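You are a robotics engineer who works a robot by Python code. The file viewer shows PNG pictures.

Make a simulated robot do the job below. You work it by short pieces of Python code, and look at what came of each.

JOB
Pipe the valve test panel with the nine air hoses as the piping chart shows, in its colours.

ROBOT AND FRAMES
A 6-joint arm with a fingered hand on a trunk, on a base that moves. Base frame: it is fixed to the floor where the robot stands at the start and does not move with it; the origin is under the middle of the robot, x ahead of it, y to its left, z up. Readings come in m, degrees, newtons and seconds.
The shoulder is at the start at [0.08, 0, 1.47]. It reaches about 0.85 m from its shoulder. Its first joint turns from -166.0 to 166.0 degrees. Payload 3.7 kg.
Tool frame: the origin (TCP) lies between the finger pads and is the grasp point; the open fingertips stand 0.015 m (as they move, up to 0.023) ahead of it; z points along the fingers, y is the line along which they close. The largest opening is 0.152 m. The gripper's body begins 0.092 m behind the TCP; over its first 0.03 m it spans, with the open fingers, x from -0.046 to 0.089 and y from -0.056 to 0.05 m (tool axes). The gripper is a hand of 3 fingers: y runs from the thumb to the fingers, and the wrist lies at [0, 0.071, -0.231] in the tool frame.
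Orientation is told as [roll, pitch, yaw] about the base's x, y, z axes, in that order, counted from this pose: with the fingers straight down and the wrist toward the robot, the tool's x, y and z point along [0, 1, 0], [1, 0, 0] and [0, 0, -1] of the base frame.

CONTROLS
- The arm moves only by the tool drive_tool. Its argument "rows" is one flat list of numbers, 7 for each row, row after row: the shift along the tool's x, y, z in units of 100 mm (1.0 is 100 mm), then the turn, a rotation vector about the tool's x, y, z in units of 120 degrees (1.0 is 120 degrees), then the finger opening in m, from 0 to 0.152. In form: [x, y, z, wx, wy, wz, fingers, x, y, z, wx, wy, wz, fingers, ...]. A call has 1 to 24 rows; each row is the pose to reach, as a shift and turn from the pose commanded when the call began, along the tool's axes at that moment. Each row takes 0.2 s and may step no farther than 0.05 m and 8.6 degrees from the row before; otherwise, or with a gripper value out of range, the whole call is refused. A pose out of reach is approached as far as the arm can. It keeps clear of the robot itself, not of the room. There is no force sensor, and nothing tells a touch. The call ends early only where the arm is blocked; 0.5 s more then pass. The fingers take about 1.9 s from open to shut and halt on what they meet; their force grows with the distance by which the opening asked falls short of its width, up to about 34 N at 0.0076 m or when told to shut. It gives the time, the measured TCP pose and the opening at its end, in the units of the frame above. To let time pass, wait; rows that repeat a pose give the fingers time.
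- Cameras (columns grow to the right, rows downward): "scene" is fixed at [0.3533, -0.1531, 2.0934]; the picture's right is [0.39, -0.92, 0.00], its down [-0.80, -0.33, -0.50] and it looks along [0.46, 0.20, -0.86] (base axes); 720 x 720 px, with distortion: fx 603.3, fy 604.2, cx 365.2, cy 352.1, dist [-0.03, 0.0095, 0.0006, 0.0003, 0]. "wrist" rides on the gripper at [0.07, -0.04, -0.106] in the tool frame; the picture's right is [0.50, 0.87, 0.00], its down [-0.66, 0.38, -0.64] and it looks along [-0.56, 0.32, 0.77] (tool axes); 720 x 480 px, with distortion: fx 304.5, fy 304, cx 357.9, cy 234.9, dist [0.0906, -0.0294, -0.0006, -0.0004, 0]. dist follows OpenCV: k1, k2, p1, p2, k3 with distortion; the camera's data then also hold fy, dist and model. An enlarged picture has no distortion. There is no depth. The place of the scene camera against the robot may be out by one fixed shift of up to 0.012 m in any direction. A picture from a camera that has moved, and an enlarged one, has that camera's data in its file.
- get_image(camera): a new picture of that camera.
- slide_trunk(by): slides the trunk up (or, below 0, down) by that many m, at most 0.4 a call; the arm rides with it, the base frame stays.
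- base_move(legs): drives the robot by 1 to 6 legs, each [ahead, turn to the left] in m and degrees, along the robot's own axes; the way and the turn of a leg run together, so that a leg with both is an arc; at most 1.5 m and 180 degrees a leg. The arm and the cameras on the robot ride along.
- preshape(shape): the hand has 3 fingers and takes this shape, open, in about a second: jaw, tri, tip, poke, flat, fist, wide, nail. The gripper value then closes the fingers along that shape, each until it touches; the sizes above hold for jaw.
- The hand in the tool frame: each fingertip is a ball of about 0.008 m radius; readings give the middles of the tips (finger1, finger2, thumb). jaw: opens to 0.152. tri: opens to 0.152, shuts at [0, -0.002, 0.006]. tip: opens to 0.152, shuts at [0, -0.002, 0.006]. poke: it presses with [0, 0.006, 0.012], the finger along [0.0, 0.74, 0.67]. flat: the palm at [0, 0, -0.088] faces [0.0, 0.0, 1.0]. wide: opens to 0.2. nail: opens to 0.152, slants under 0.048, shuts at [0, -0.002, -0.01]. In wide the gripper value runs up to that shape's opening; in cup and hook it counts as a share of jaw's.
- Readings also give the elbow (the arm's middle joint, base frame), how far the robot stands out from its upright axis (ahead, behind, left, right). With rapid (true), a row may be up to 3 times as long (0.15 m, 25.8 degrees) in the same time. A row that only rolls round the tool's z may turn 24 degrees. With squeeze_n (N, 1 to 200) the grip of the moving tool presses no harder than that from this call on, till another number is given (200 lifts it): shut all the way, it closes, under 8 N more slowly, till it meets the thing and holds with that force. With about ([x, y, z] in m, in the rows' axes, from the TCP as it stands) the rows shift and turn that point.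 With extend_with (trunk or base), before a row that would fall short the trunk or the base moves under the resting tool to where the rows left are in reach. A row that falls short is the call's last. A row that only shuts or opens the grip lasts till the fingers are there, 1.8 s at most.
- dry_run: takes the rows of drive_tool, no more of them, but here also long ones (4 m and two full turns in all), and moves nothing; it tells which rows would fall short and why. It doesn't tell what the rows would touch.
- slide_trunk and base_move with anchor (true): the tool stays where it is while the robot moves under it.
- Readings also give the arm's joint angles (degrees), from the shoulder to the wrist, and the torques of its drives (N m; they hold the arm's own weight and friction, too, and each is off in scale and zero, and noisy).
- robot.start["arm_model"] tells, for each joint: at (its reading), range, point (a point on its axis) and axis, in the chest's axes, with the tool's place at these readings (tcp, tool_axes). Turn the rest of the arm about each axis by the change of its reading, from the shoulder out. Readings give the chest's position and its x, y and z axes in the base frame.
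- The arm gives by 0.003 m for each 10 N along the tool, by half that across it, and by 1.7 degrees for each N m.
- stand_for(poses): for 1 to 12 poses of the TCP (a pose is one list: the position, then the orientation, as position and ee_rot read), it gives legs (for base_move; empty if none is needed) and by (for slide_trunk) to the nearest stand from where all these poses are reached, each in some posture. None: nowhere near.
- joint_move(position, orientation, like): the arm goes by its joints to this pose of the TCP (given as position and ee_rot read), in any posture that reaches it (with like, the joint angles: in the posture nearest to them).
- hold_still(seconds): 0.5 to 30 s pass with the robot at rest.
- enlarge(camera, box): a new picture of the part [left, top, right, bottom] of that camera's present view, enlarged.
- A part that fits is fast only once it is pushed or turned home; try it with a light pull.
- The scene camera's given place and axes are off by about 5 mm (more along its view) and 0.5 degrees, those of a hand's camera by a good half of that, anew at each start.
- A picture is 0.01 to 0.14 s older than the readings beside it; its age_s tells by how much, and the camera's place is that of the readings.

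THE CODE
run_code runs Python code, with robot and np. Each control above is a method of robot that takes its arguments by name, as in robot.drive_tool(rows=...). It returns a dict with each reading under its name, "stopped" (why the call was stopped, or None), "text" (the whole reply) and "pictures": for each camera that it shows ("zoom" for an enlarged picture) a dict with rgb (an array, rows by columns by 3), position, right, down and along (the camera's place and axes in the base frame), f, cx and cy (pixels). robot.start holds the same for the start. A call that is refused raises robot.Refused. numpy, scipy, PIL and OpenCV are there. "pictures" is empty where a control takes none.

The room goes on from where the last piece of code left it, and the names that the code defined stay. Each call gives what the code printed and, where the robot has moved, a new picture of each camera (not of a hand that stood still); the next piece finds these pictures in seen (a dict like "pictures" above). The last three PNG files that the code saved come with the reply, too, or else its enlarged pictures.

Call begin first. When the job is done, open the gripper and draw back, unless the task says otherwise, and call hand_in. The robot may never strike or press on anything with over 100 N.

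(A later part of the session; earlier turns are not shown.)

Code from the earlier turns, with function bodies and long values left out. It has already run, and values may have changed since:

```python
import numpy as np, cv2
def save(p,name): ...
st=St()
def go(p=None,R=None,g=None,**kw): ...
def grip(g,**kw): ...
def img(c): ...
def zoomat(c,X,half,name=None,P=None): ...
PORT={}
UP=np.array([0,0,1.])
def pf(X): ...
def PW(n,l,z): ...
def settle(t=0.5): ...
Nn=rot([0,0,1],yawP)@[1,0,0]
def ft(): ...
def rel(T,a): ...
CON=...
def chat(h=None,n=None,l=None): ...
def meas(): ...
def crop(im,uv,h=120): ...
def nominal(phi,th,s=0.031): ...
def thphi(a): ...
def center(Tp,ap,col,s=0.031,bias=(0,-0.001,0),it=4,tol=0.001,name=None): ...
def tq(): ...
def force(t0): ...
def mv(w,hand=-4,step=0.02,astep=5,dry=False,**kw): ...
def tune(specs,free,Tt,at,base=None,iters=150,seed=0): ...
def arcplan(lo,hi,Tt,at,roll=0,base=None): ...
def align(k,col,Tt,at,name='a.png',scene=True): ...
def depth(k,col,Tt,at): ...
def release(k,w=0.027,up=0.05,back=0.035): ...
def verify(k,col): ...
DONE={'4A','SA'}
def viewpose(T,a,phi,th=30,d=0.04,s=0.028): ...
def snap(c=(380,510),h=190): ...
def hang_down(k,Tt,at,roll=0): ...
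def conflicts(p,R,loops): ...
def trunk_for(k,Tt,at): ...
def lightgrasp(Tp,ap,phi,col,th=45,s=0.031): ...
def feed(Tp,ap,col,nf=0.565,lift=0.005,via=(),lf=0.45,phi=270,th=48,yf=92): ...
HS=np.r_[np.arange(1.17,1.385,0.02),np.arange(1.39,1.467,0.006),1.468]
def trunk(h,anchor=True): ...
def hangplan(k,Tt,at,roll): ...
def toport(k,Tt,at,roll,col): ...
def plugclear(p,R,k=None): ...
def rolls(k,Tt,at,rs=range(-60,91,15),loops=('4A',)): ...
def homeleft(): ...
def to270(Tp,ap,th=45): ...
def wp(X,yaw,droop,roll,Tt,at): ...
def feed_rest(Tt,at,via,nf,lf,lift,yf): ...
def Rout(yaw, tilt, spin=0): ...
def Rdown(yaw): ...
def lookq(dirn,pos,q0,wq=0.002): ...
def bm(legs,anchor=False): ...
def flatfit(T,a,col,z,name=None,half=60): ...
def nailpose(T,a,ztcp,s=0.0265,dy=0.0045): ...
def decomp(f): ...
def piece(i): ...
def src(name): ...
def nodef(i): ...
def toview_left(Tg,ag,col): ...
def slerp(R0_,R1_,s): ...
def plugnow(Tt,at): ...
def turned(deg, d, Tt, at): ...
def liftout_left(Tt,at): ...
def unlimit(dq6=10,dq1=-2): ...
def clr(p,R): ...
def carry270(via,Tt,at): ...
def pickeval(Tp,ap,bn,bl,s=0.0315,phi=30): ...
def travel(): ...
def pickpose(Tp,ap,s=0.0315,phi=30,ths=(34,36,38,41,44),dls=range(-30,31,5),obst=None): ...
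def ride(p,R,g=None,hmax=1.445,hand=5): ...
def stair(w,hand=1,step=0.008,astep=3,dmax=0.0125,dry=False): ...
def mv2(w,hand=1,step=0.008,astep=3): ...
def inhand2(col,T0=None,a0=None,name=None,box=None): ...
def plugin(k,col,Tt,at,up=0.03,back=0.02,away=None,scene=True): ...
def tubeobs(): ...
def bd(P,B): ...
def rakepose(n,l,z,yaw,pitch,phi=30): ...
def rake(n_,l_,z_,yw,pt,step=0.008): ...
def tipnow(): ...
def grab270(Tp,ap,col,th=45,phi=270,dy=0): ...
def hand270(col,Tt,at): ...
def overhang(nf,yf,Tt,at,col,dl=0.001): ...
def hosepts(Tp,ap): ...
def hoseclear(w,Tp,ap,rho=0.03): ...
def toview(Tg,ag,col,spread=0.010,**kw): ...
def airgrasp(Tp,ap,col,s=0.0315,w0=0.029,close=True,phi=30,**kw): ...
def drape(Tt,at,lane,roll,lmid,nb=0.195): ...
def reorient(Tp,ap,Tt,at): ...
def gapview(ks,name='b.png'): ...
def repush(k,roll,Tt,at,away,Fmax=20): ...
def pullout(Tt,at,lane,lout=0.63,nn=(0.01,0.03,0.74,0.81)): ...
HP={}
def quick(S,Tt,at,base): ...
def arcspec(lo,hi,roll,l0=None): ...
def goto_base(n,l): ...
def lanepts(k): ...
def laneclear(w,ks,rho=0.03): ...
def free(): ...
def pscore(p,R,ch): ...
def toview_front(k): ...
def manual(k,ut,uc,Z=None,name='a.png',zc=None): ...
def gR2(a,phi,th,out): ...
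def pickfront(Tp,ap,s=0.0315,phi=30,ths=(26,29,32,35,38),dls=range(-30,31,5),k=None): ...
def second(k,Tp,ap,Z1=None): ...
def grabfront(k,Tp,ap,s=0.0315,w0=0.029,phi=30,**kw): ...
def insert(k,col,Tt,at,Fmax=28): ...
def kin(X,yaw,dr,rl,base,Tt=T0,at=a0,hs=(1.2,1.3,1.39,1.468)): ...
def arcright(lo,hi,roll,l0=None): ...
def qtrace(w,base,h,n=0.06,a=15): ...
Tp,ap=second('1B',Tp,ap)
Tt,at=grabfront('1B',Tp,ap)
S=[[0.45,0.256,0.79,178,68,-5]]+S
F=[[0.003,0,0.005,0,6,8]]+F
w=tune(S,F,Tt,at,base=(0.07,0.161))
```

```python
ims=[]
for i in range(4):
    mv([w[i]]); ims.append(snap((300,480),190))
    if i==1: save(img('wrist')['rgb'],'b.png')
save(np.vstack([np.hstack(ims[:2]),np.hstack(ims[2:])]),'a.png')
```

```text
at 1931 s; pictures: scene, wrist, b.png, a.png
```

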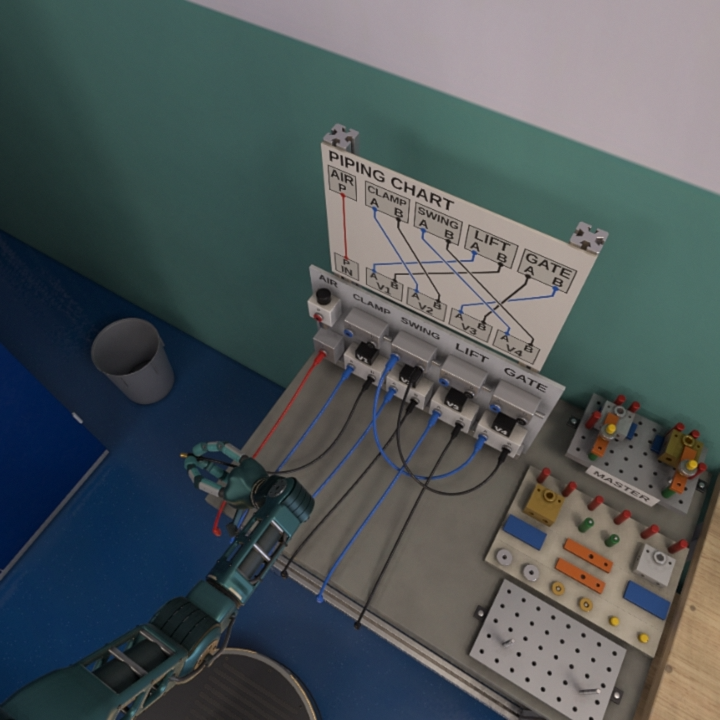

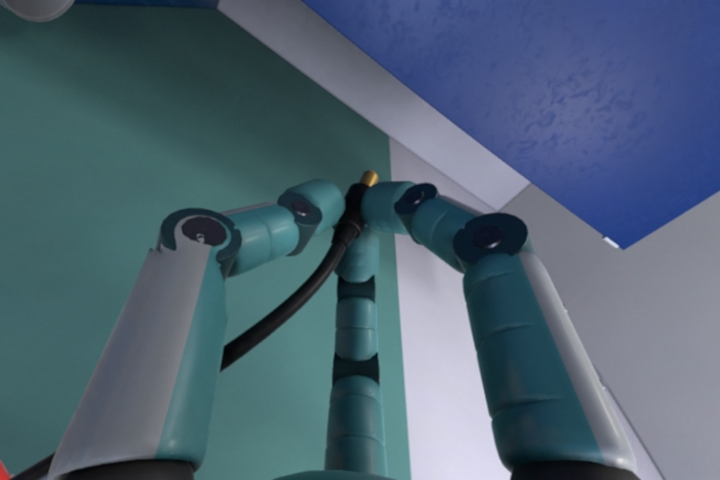

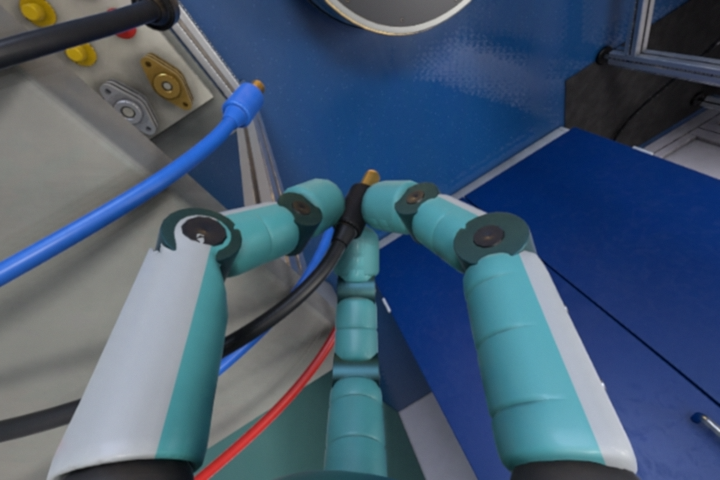

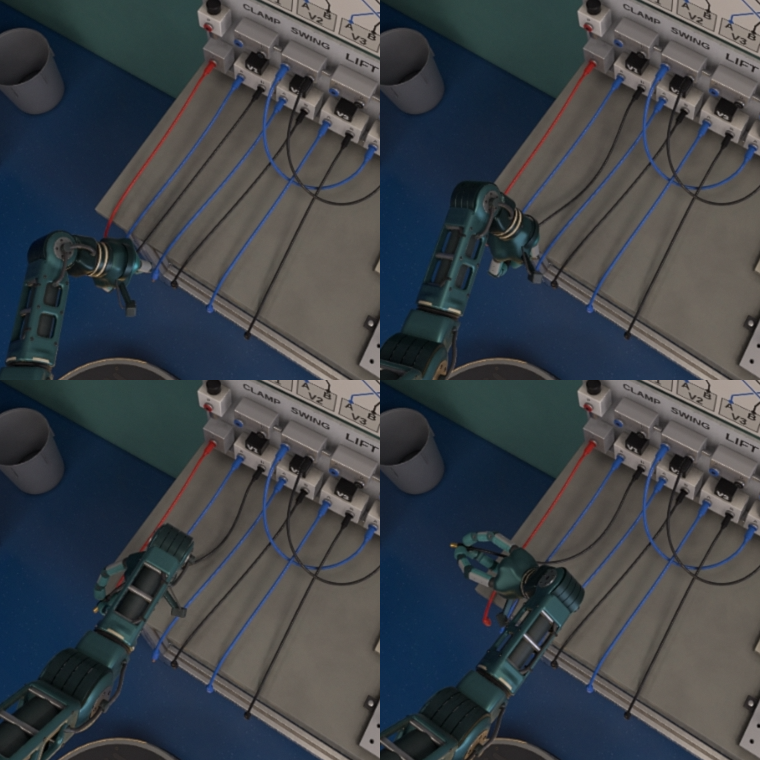

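```python
ims=[]; ws=[]
for i in range(4,7):
    mv([w[i]]); ims.append(snap((320,440),190)); ws.append(crop(img('wrist')['rgb'],(350,285),190))
save(np.vstack([np.hstack(ims),np.hstack(ws)]),'a.png')
```

```text
at 1939 s; pictures: scene, wrist, a.png
```

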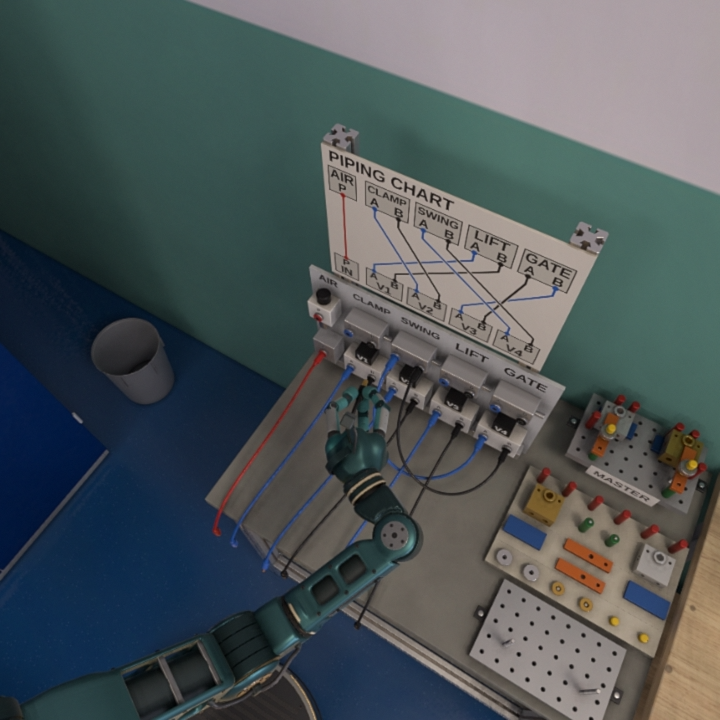

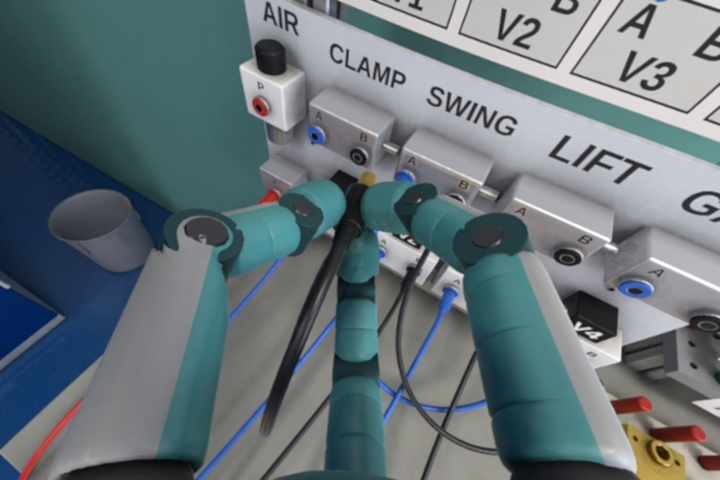

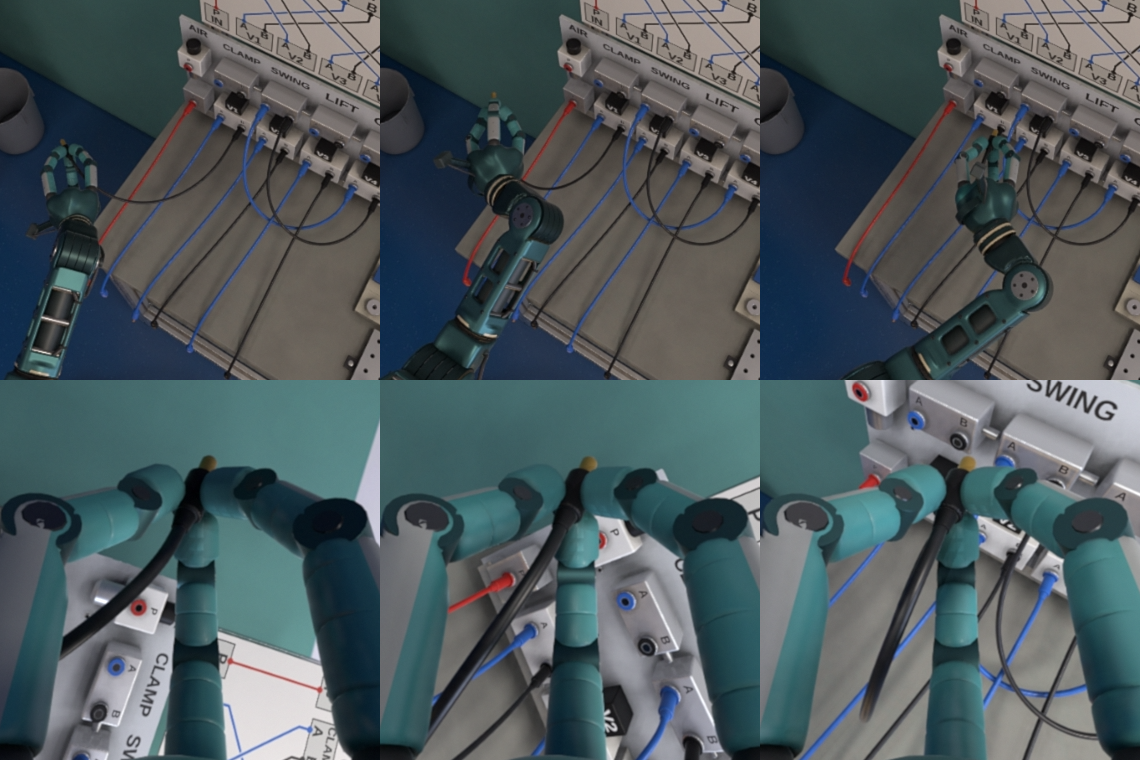

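```python
mv([w[7]]); Tt,at=inhand2('black',Tt,at,'b.png'); rolls('LB',Tt,at,rs=(-45,-30,0,20,40,52,64),loops=('4A','4B'))
print(st.q.round())
```

```text
T_t [ 7.5  3.  36.9] (19.3, 23.2) [2, 60, 59, 60]
s 28.0 up 7.8 left -11.2 d 13.6 | s 34.1 up -9.5 left -3.6 d 10.1 | s 33.8 up 6.7 left 10.9 d 12.8
 roll -45 plug 38 SB box 10 kin 37 {'4B': {'cam': 10}}
 roll -30 plug 46 SB box 10 kin 35 {}
 roll 0 plug 50 SB box 10 kin 29 {}
 roll 20 plug 52 SB box 10 kin 21 {}
 roll 40 plug 61 SB box 10 kin 11 {}
 roll 52 plug 68 SB box 10 kin 1 {}
 roll 64 plug 73 SB box 10 kin -99 {}
[ 36.  59.   0.  50.  92. -88.  48.]
at 1945 s; pictures: scene, wrist, b.png
```

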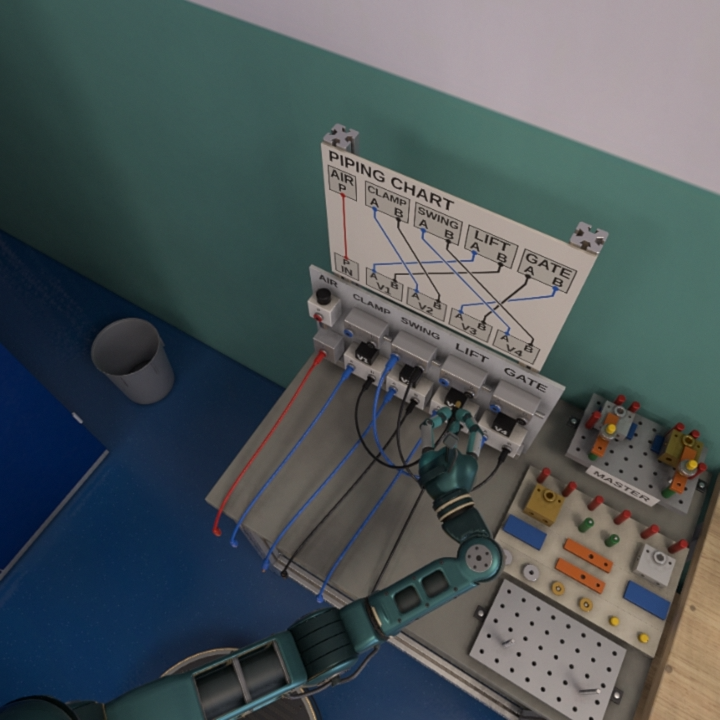

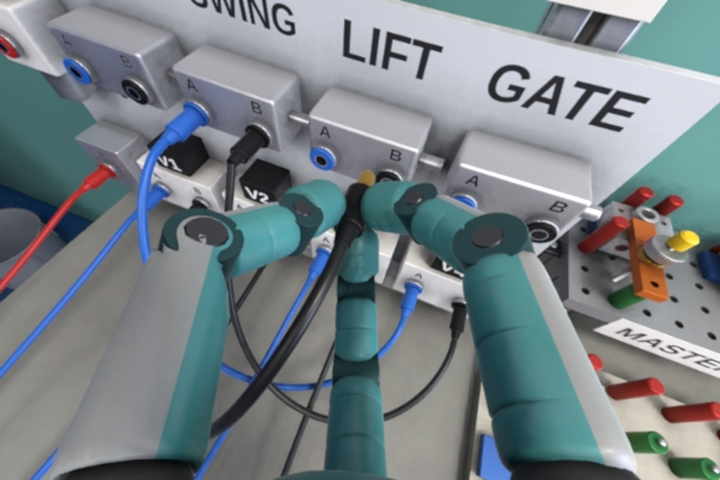

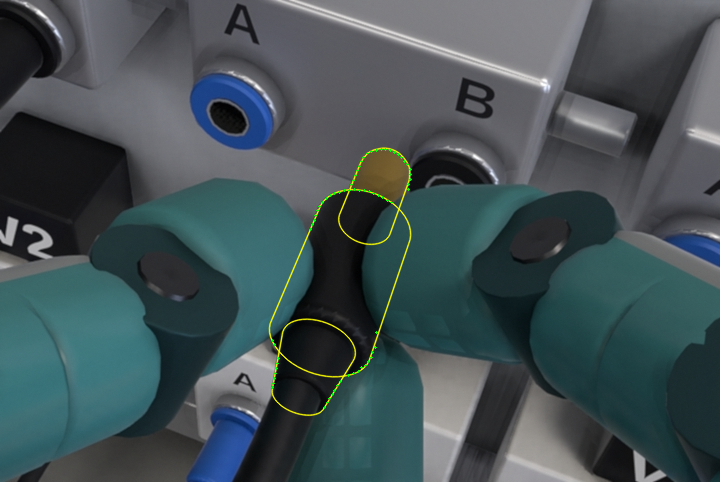

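```python
bm([[0.09,0]],anchor=True)
rolls('LB',Tt,at,rs=(30,40,52),loops=('4A','4B'))
mv([wp(PORT['LB']-Nn*0.03,0,0,45,Tt,at)])
ok=plugin('LB','black',Tt,at); print(ok)
```

```text
base [0.1489 0.1631 1.2692] [0.1674, 0.1403, -6.2] None tcp [ 0.808  -0.0119  1.1365]
 roll 30 plug 56 SB box 10 kin 31 {}
 roll 40 plug 61 SB box 10 kin 30 {}
 roll 52 plug 68 SB box 10 kin 32 {}
  trunk for LB 1.269 29 [ 36.  47.   0.  65.  86. -85.  45.]
fit n [(87, 153)] med res 0.69 {}
  LB tip n-32.7 l2.38 z2.16 yaw 0.8 pitch -2.2 | hand [ 8.4  2.  34.1] (17.2, 26.6) edges [85, 41] ['LA', 'LB', 'GA', 'GB'] [-1.2 -1.  -1. ]
  LB tip n-11.9 l0.39 z1.92 yaw -0.2 pitch 1.0 | hand [ 8.9  1.8 33.7] (18.2, 23.7) edges [80, 39] ['LA', 'LB', 'GA', 'GB'] [-1.8 -0.6 -0.9]
  LB tip n-6.5 l-0.04 z0.32 yaw 0.4 pitch -0.1 | hand [ 8.9  1.5 33.5] (17.8, 23.8) edges [83, 39] ['LA', 'LB', 'GB'] [-1.6 -0.6 -1.8]
did not enter ['7.0:3.6/3N(0,-0)']
False
at 1956 s; pictures: scene, wrist, a.png
```

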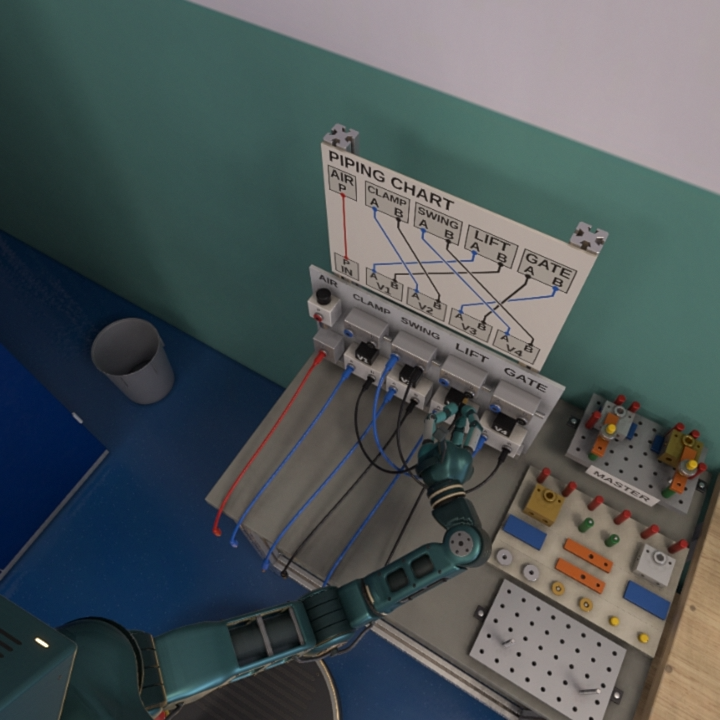

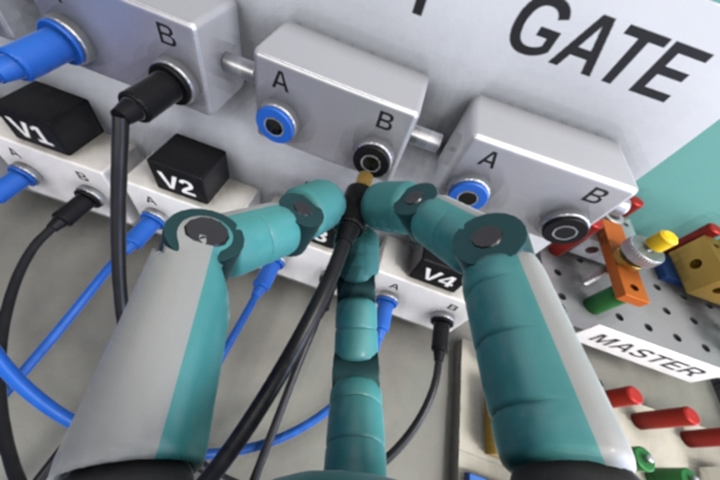

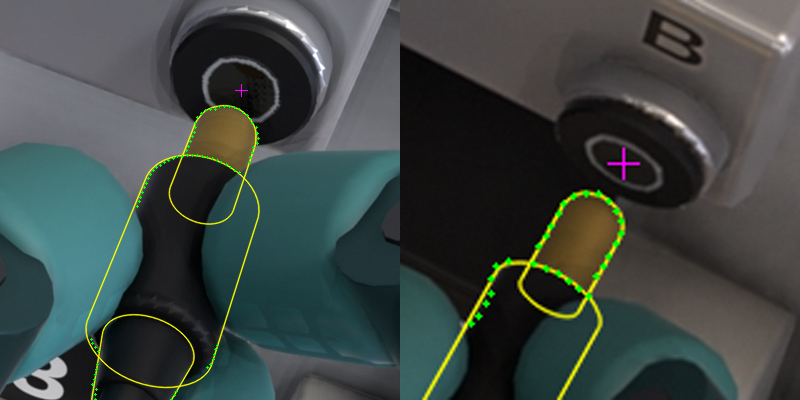

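```python
def insert(k,col,Tt,at,Fmax=28):
    assert st.aligned
    t0=tq(); p0=st.cp+Nn*st.gap; pm0=meas()[0]+Nn*st.gap; log=[]
    def step(d,**kw):
        go(p0+Nn*d,step=0.003,quiet=True,**kw); settle(); F=force(t0); A=(meas()[0]-pm0)@Nn*1e3
        log.append('%.1f:%.1f/%.0fN(%.0f,%.0f)'%(d*1e3,A,*F[:3])); return F,A
    F,A=step(0.007)
    if F[0]>9 or A<2.5: go(p0-Nn*0.006,quiet=True); print('did not enter',log); return False
    F,A=step(0.012,squeeze_n=30)
    if A<6.5: go(p0-Nn*0.006,quiet=True,squeeze_n=10); print('stuck early',log); return False
    for d in (0.018,0.0205,0.023,0.025,0.027,0.029):
        F,A=step(d)
        if (A>15.4 and F[0]>12.5) or F[0]>Fmax: break
    Am=A; dm=d; back=A*1e-3-0.0045
    F,A=step(back)
    if F[0]>-3.5: back-=0.002; F,A=step(back)
    ok=A>13.2 and F[0]<-3.0 and Am-A<3.5
    if ok: step(min(dm+0.002,Am*1e-3+0.011))
    go(p0+Nn*(Am*1e-3),quiet=True); print('  cmd:arm/force',' '.join(log),'SEATED' if ok else 'NOT SURE'); return ok
go(st.cp-Nn*0.006,quiet=True); settle()
ok=plugin('LB','black',st.Tt,st.at); print(ok)
```

```text
trunk for LB 1.27 31 [ 35.  47.   0.  64.  87. -83.  42.]
fit n [(88, 150)] med res 0.38 {}
  LB tip n-11.2 l1.02 z-3.56 yaw 2.4 pitch -2.7 | hand [ 7.1  1.1 34.9] (14.5, 24.2) edges [80, 41] ['LA', 'LB', 'GA', 'GB'] [-1.2 -1.  -2.1]
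  LB tip n-13.0 l-1.61 z1.38 yaw -0.3 pitch 0.9 | hand [ 7.9  0.7 34. ] (15.4, 22.3) edges [84, 42] ['LA', 'LB', 'GA', 'GB'] [-1.3 -1.4 -0.6]
  LB tip n-5.6 l1.23 z0.17 yaw -0.4 pitch 0.2 | hand [ 8.   1.1 34. ] (15.9, 23.7) edges [83, 40] ['LA', 'LB', 'GB'] [-0.6 -0.3 -1.6]
  LB tip n-5.7 l0.82 z1.35 yaw -0.8 pitch 0.6 | hand [ 8.3  1.3 33.8] (16.5, 23.7) edges [84, 40] ['LA', 'LB', 'GB'] [-2.  -1.1 -0.9]
  LB tip n-5.9 l-0.04 z-0.10 yaw 0.5 pitch -0.1 | hand [ 8.1  0.9 33.9] (15.7, 22.3) edges [82, 39] ['LA', 'LB', 'GB'] [-0.8 -0.5 -0.5]
  cmd:arm/force 7.0:4.4/3N(0,-0) 12.0:9.5/4N(2,-1) 18.0:10.6/10N(-0,1) 20.5:11.0/13N(0,1) 23.0:12.1/17N(0,2) 25.0:16.3/14N(1,-0) 11.8:15.4/-6N(2,-2) 27.0:16.0/17N(1,0) SEATED
  verify LB [17.   1.1 -0. ] 28
True
at 1981 s; pictures: scene, wrist, a.png, b.png
```

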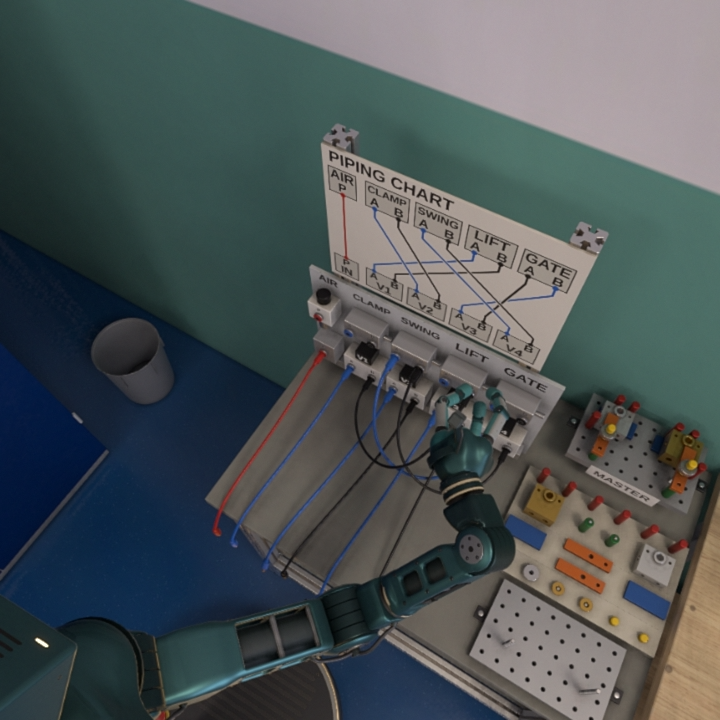

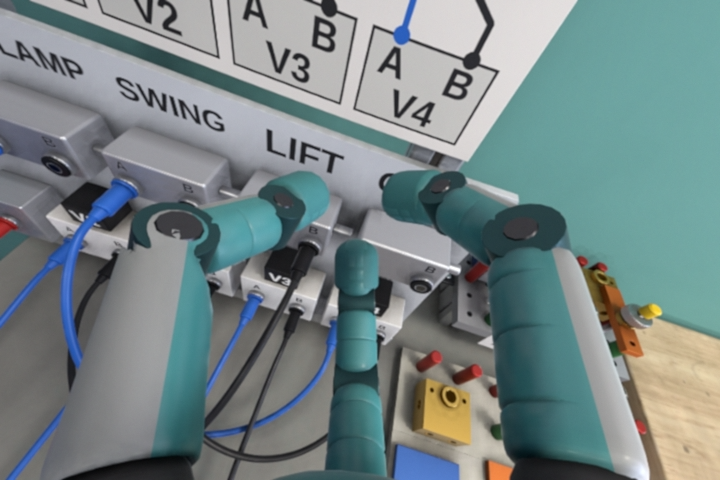

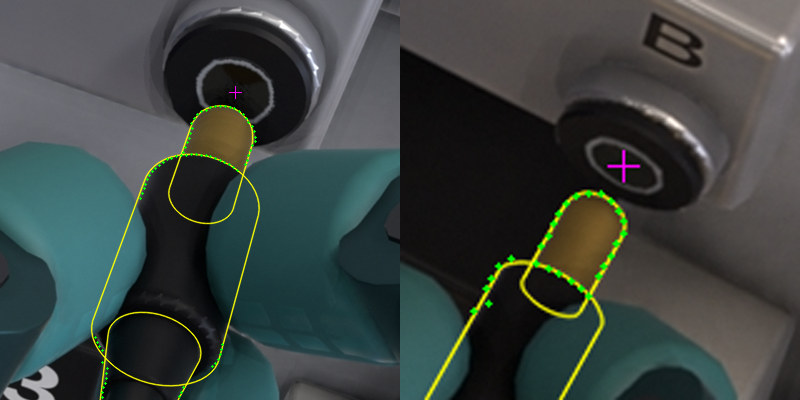

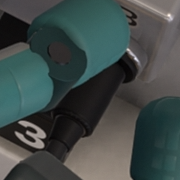

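```python
def retreat(n=0.06):
    mv([(st.cp+UP*0.03-Nn*0.06,None,None)],step=0.025)
    c=pf(np.array(st.r['chest position']))
    if abs(c[0]-n)>0.01: bm([[n-c[0],0]])
    travel()
retreat(); save(zoomat('scene',PW(0.68,0.1,0.95),190)['rgb'],'b.png')
print(HP['1A']); Tp,ap=toview_front('1A')
```

```text
base [0.0592 0.1603 1.2694] [0.0829, 0.1491, -6.2] None tcp [ 0.6797 -0.0439  1.2399]
travel [[0.69, -0.03, 1.41], [0.72, 0.02, 1.32], [0.71, 0.08, 1.23], [0.68, 0.13, 1.16], [0.62, 0.17, 1.1]]
[0.4781 0.2898 0.808 ]
high 13.322510969187846
jmv {'m': 13.3, 'jump': 2.9, 'hand': 101.0, 'arm': 315.0, 'q': [-38.0, -6.0, 0.0, 112.0, -48.0, -102.0, -86.0], 'q5': 100.1} z [1.07 1.04 1.01 0.98 0.95 0.94] n [0.59 0.57 0.54 0.5  0.45 0.42]
{}
{'1A': 18}
fit n [(82, 127)] med res 1.08 {}
plug [0.4704 0.2872 0.7802] yaw 139.5 droop 84.0
at 1996 s; pictures: scene, wrist, b.png, a.png
```

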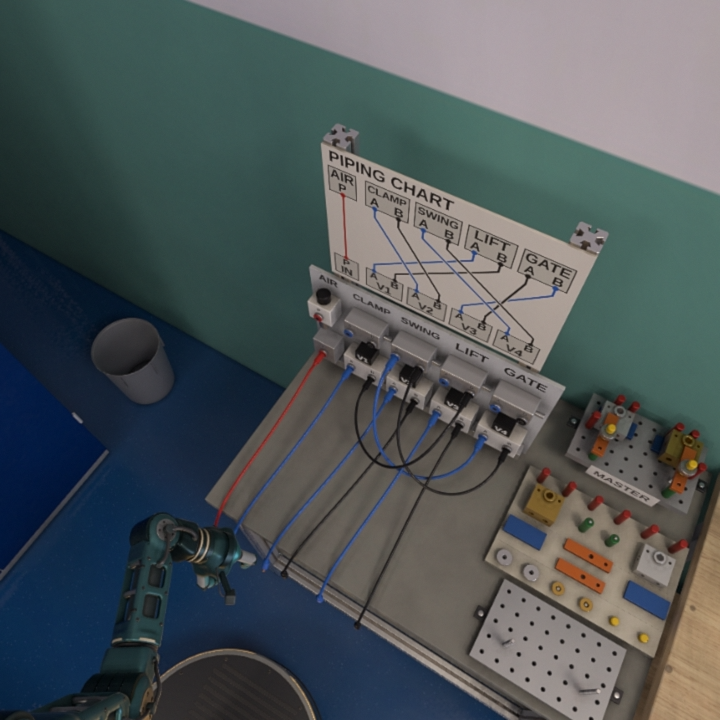

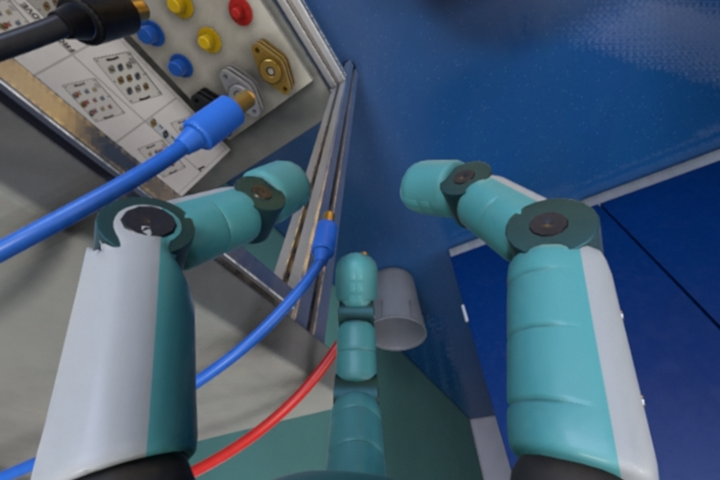

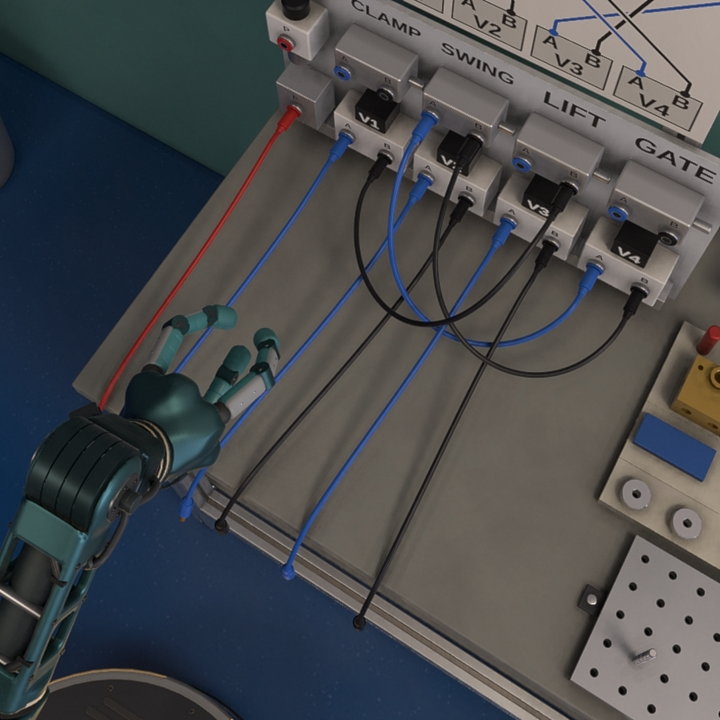

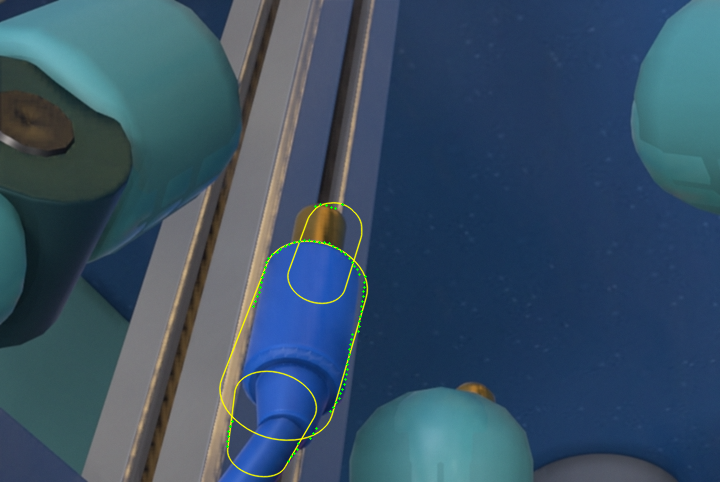

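```python
Tp,ap=manual('1A',(319,222),(285,415))
```

```text
cone [0.4763 0.2897 0.8148] miss 2.3
init [0.4799 0.2935 0.7681] [ 0.0766  0.0819 -0.9937]
fit n [(112, 112)] med res 0.29 {}
plug [0.4808 0.2948 0.7645] yaw 42.7 droop 89.6
at 1996 s; pictures: a.png
```

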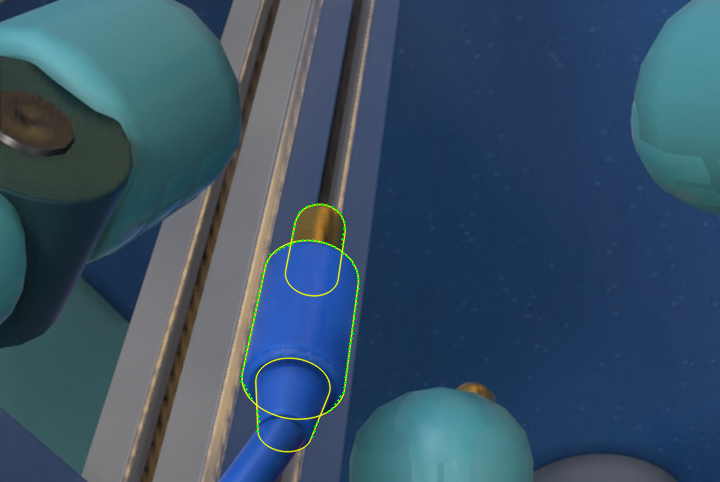

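```python
Tp,ap=second('1A',Tp,ap)
```

```text
pick th 32 dyaw 0 clear 12.1 margin 34.2 neigh -9
fit n [(121, 160)] med res 0.32 {}
fit n [(112, 114), (122, 159)] med res 0.74 {}
single [0.4811 0.2957 0.7642] [-0.0047 -0.0027 -1.    ] both [0.4816 0.296  0.7637] [-0.0091 -0.004  -1.    ]
at 1999 s; pictures: scene, wrist, a.png
```

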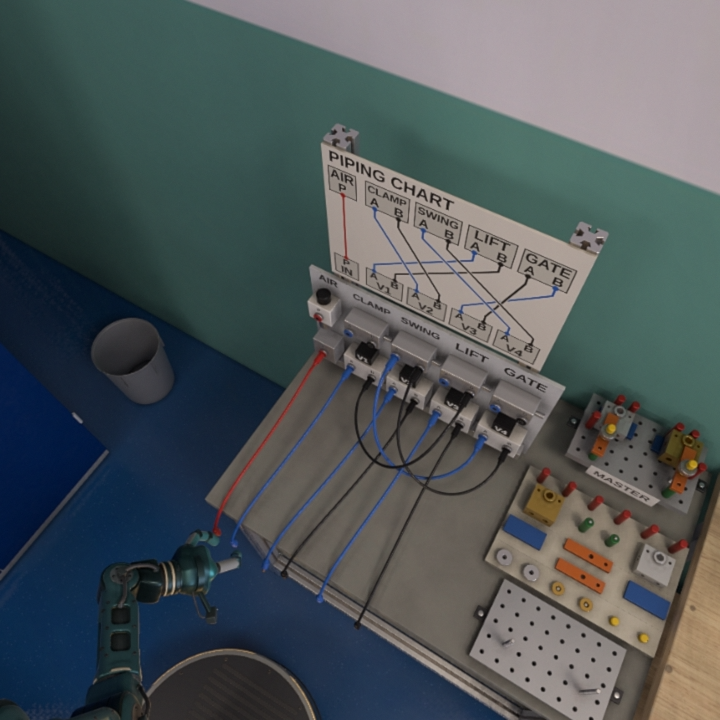

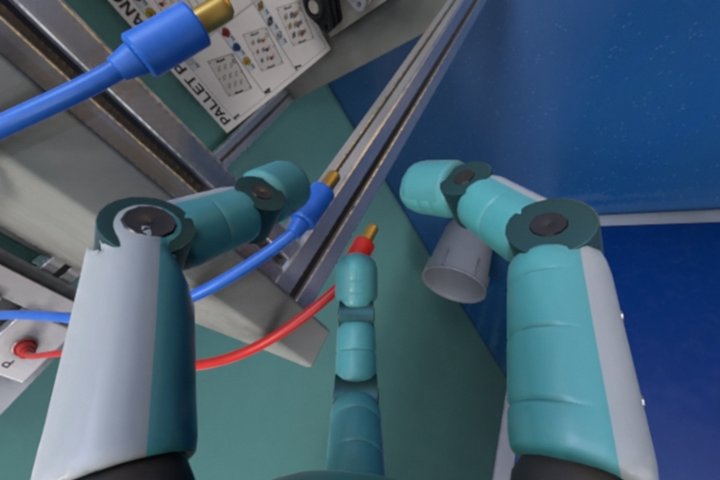

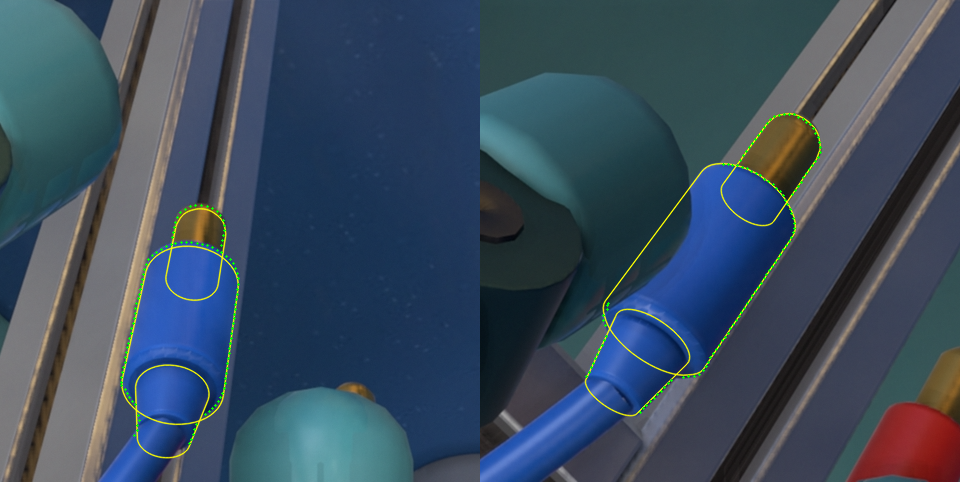

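```python
Tt,at=grabfront('1A',Tp,ap)
def planarc(k,Tt,at,roll=52,base=None,zs=None):
    hi=CON[k][0]; T,yw,dr=plugnow(Tt,at); print('plug',T,round(yw),round(dr))
    S,F=arcspec(k,hi,roll,l0=T[1])
    S=[[0.455,T[1],0.787,178,75,-5]]+S; F=[[0.003,0,0.005,0,7,8]]+F
    S[2][2]=0.94
    w=tune(S,F,Tt,at,base=base); mv(w[:-1],dry=True)
    fr=[j for j in HP if CON[j][0] not in DONE and j!=k]; fin=[j for j in CON if CON[j][0] in DONE]
    print(laneclear(w,fr,rho=0.014),[conflicts(p,R,fin) for p,R,g in w],[round(max(pscore(p,R,chat(h))[0] for h in HS)) for p,R,g in w])
    return w
w=planarc('1A',Tt,at,base=(0.07,0.161))
```

```text
pick th 32 dyaw 0 clear 10.8 margin 35.5 neigh -9
fit n [(139, 144)] med res 0.33 {}
  centre err [ 3.1211 -1.9995 -0.6782] (31.4, 27.6) track [0.5902 0.2175 0.9805]
fit n [(135, 141)] med res 0.24 {}
  centre err [-0.2805 -0.5332 -1.2972] (31.0, 31.0) track [-1.3827  1.4075  0.1337]
fit n [(120, 137)] med res 0.25 {}
  centre err [-0.5222  0.6285 -0.2906] (31.0, 30.7) track [-0.6396  0.7422  0.5661]
s 19.5 up -16.5 left 9.5 d 19.0 | s 36.0 up 17.5 left 11.9 d 21.1 | s 35.9 up -1.1 left -22.4 d 22.4
('rho', array([12.3, 14. , 11.6]), 'z', array([6. , 6.1, 6.1]), 'w', 0.0088, 'h', array([-60.2, -49.8, -50.8]))
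  T_t [ 7.9  8.  32.6] (22.0, 35.3) [57, 34, 55, 53]
s 24.2 up -11.7 left -1.0 d 11.7 | s 31.2 up 9.2 left 8.1 d 12.2 | s 31.3 up 3.3 left -12.7 d 13.1
plug [0.484  0.2959 0.7674] 10 80
tuned 21.8
[[  0.45   0.3    0.79 178.    81.89   3.  ]
 [  0.44   0.3    0.84 175.    50.   -15.01]
 [  0.46   0.37   0.94 164.27  27.87 -56.45]
 [  0.55   0.47   0.99 122.59   1.95 -66.37]
 [  0.65   0.51   1.1   60.15  -7.02 -44.23]
 [  0.73   0.4    1.18  27.15  -9.46  27.21]
 [  0.76   0.2    1.19   1.99  -4.03  42.94]
 [  0.84   0.04   1.14   0.     0.    52.  ]]
mv: clear 19 cap 18.0 [(0, 71, 1.468, 16)]
{'P': 1} [{}, {}, {}, {}, {}, {}, {}, {}] [29, 23, 21, 31, 39, 35, 43, 34]
at 2008 s; pictures: scene, wrist, a.png, b.png
```

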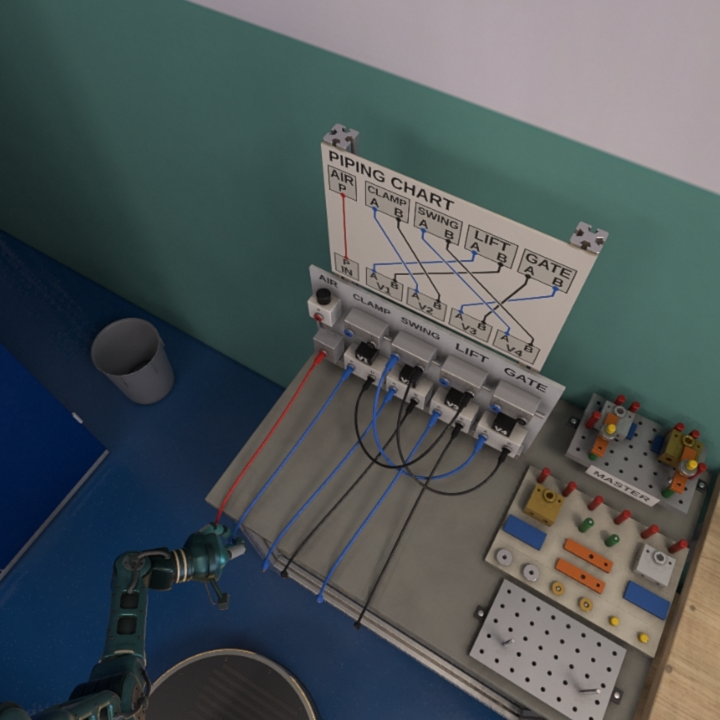

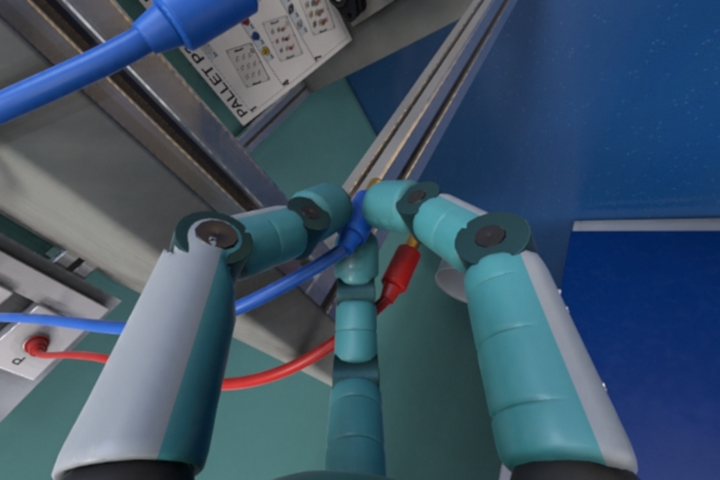

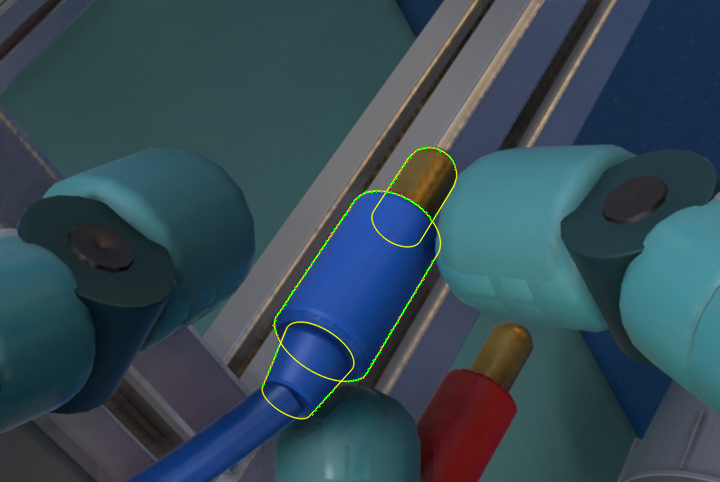

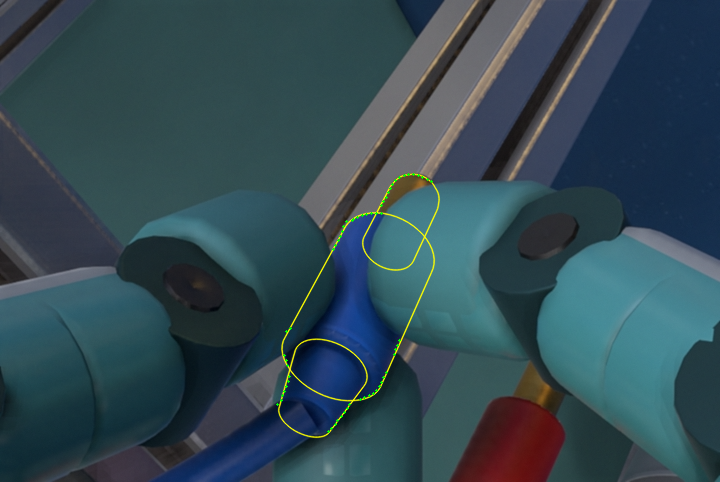

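```python
src('center')
grip(0.029,quiet=True); robot.hold_still(seconds=1.0); settle()
s=0.033
Tt,at=center(Tp,ap,'blue',s,name='a.png'); rel(Tt,at); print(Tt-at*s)
grip(0.0,squeeze_n=10,quiet=True); settle(0.5); print(ft())
th,ph=thphi(at); Tt,at=inhand2('blue',*nominal(ph,th-11,s-0.002),name='b.png')
```

```text
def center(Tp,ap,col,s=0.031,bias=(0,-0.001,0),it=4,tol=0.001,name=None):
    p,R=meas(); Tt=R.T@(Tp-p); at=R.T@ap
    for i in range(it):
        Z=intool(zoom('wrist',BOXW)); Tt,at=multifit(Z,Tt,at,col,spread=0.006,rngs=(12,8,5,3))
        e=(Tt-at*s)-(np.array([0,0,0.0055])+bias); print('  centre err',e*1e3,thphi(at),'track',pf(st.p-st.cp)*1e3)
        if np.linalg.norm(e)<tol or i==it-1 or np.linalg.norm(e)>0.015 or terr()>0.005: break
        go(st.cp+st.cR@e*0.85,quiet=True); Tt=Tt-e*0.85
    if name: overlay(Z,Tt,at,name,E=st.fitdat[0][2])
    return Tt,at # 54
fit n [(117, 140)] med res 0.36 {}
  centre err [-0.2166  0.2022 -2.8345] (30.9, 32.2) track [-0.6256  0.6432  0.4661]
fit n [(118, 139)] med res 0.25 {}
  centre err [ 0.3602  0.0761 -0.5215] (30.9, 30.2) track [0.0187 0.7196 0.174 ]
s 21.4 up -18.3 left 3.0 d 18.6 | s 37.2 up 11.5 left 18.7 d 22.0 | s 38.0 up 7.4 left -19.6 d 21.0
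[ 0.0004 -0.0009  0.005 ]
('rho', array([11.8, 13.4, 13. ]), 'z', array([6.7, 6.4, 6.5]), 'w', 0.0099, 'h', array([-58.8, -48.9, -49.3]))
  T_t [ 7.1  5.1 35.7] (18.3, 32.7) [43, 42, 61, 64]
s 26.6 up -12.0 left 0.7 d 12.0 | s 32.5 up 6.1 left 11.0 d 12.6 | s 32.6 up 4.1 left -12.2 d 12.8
at 2016 s; pictures: scene, wrist, a.png, b.png
```

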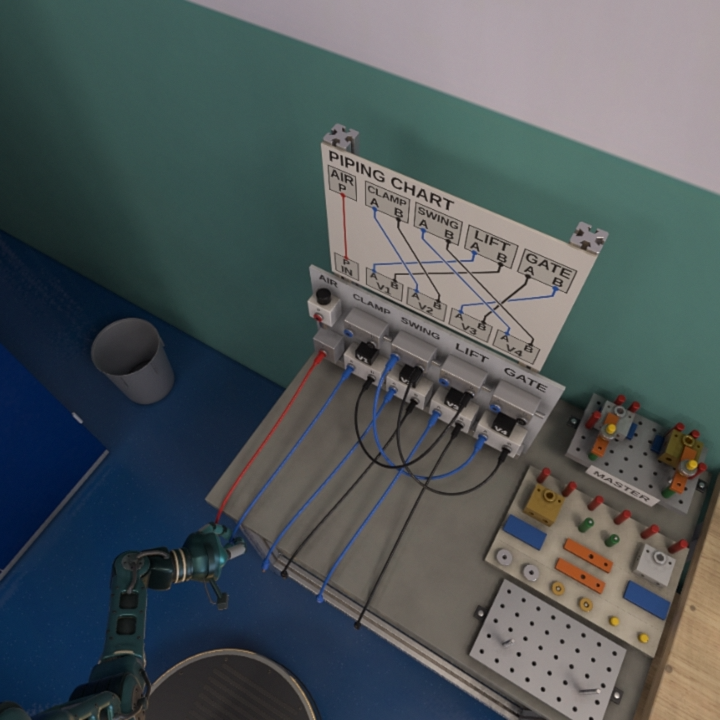

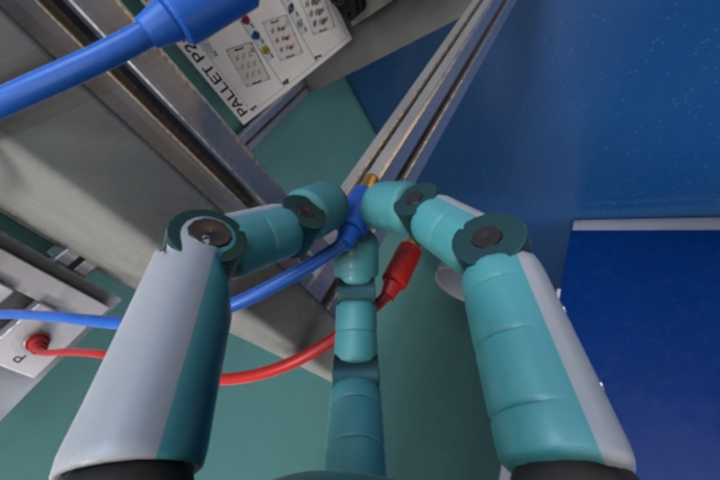

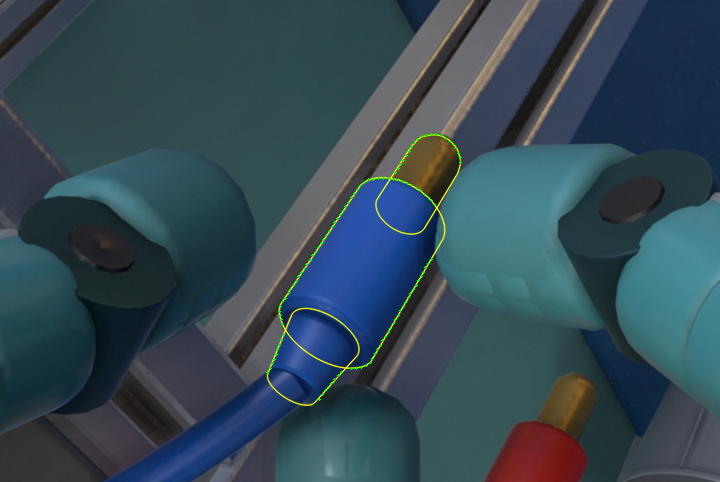

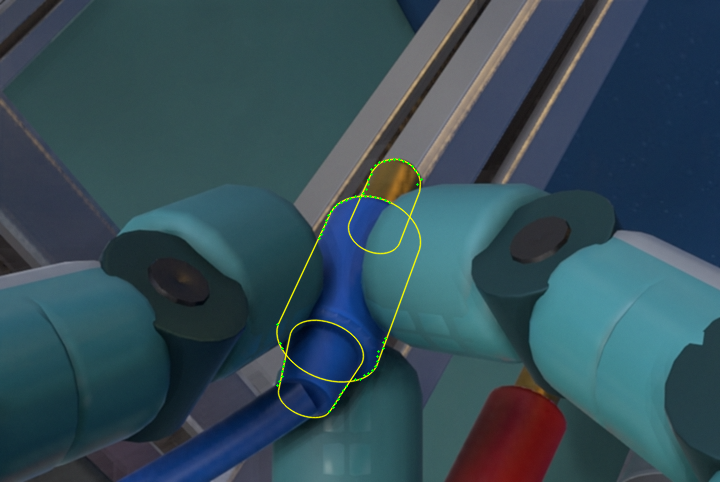

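```python
w=planarc('1A',Tt,at,base=(0.07,0.161))
def runarc(w,i0,i1,c=(320,460)):
    ims=[]; ws=[]
    for i in range(i0,i1):
        mv([w[i]]); ims.append(cv2.resize(snap(c,190),(285,285),interpolation=cv2.INTER_AREA)); ws.append(cv2.resize(crop(img('wrist')['rgb'],(350,285),190),(285,285),interpolation=cv2.INTER_AREA))
        if st.r['grip_width']<0.006: print('grip lost?',st.r['grip_width']); break
    save(np.vstack([np.hstack(ims),np.hstack(ws)]),'a.png'); print(ft()[:6])
runarc(w,0,4)
```

```text
plug [0.4863 0.294  0.7679] 3 77
tuned 21.4
[[  0.45   0.29   0.79 178.    81.53   3.  ]
 [  0.44   0.29   0.84 175.    50.   -15.01]
 [  0.46   0.36   0.94 159.52  27.87 -62.89]
 [  0.54   0.47   0.98 110.11   9.69 -56.07]
 [  0.65   0.51   1.09  60.68  -7.02 -57.  ]
 [  0.73   0.42   1.18  24.17  -1.    45.  ]
 [  0.78   0.22   1.19  11.14   4.9   40.02]
 [  0.84   0.04   1.14   0.     0.    52.  ]]
mv: clear 19 cap 18.0 [(0, 76, 1.468, 22)]
{'P': 1} [{}, {}, {}, {}, {}, {}, {}, {}] [28, 22, 24, 29, 50, 44, 34, 37]
('rho', array([12.2, 13.4, 13. ]), 'z', array([4.4, 6.4, 6.5]), 'w', 0.0106)
at 2025 s; pictures: scene, wrist, a.png
```

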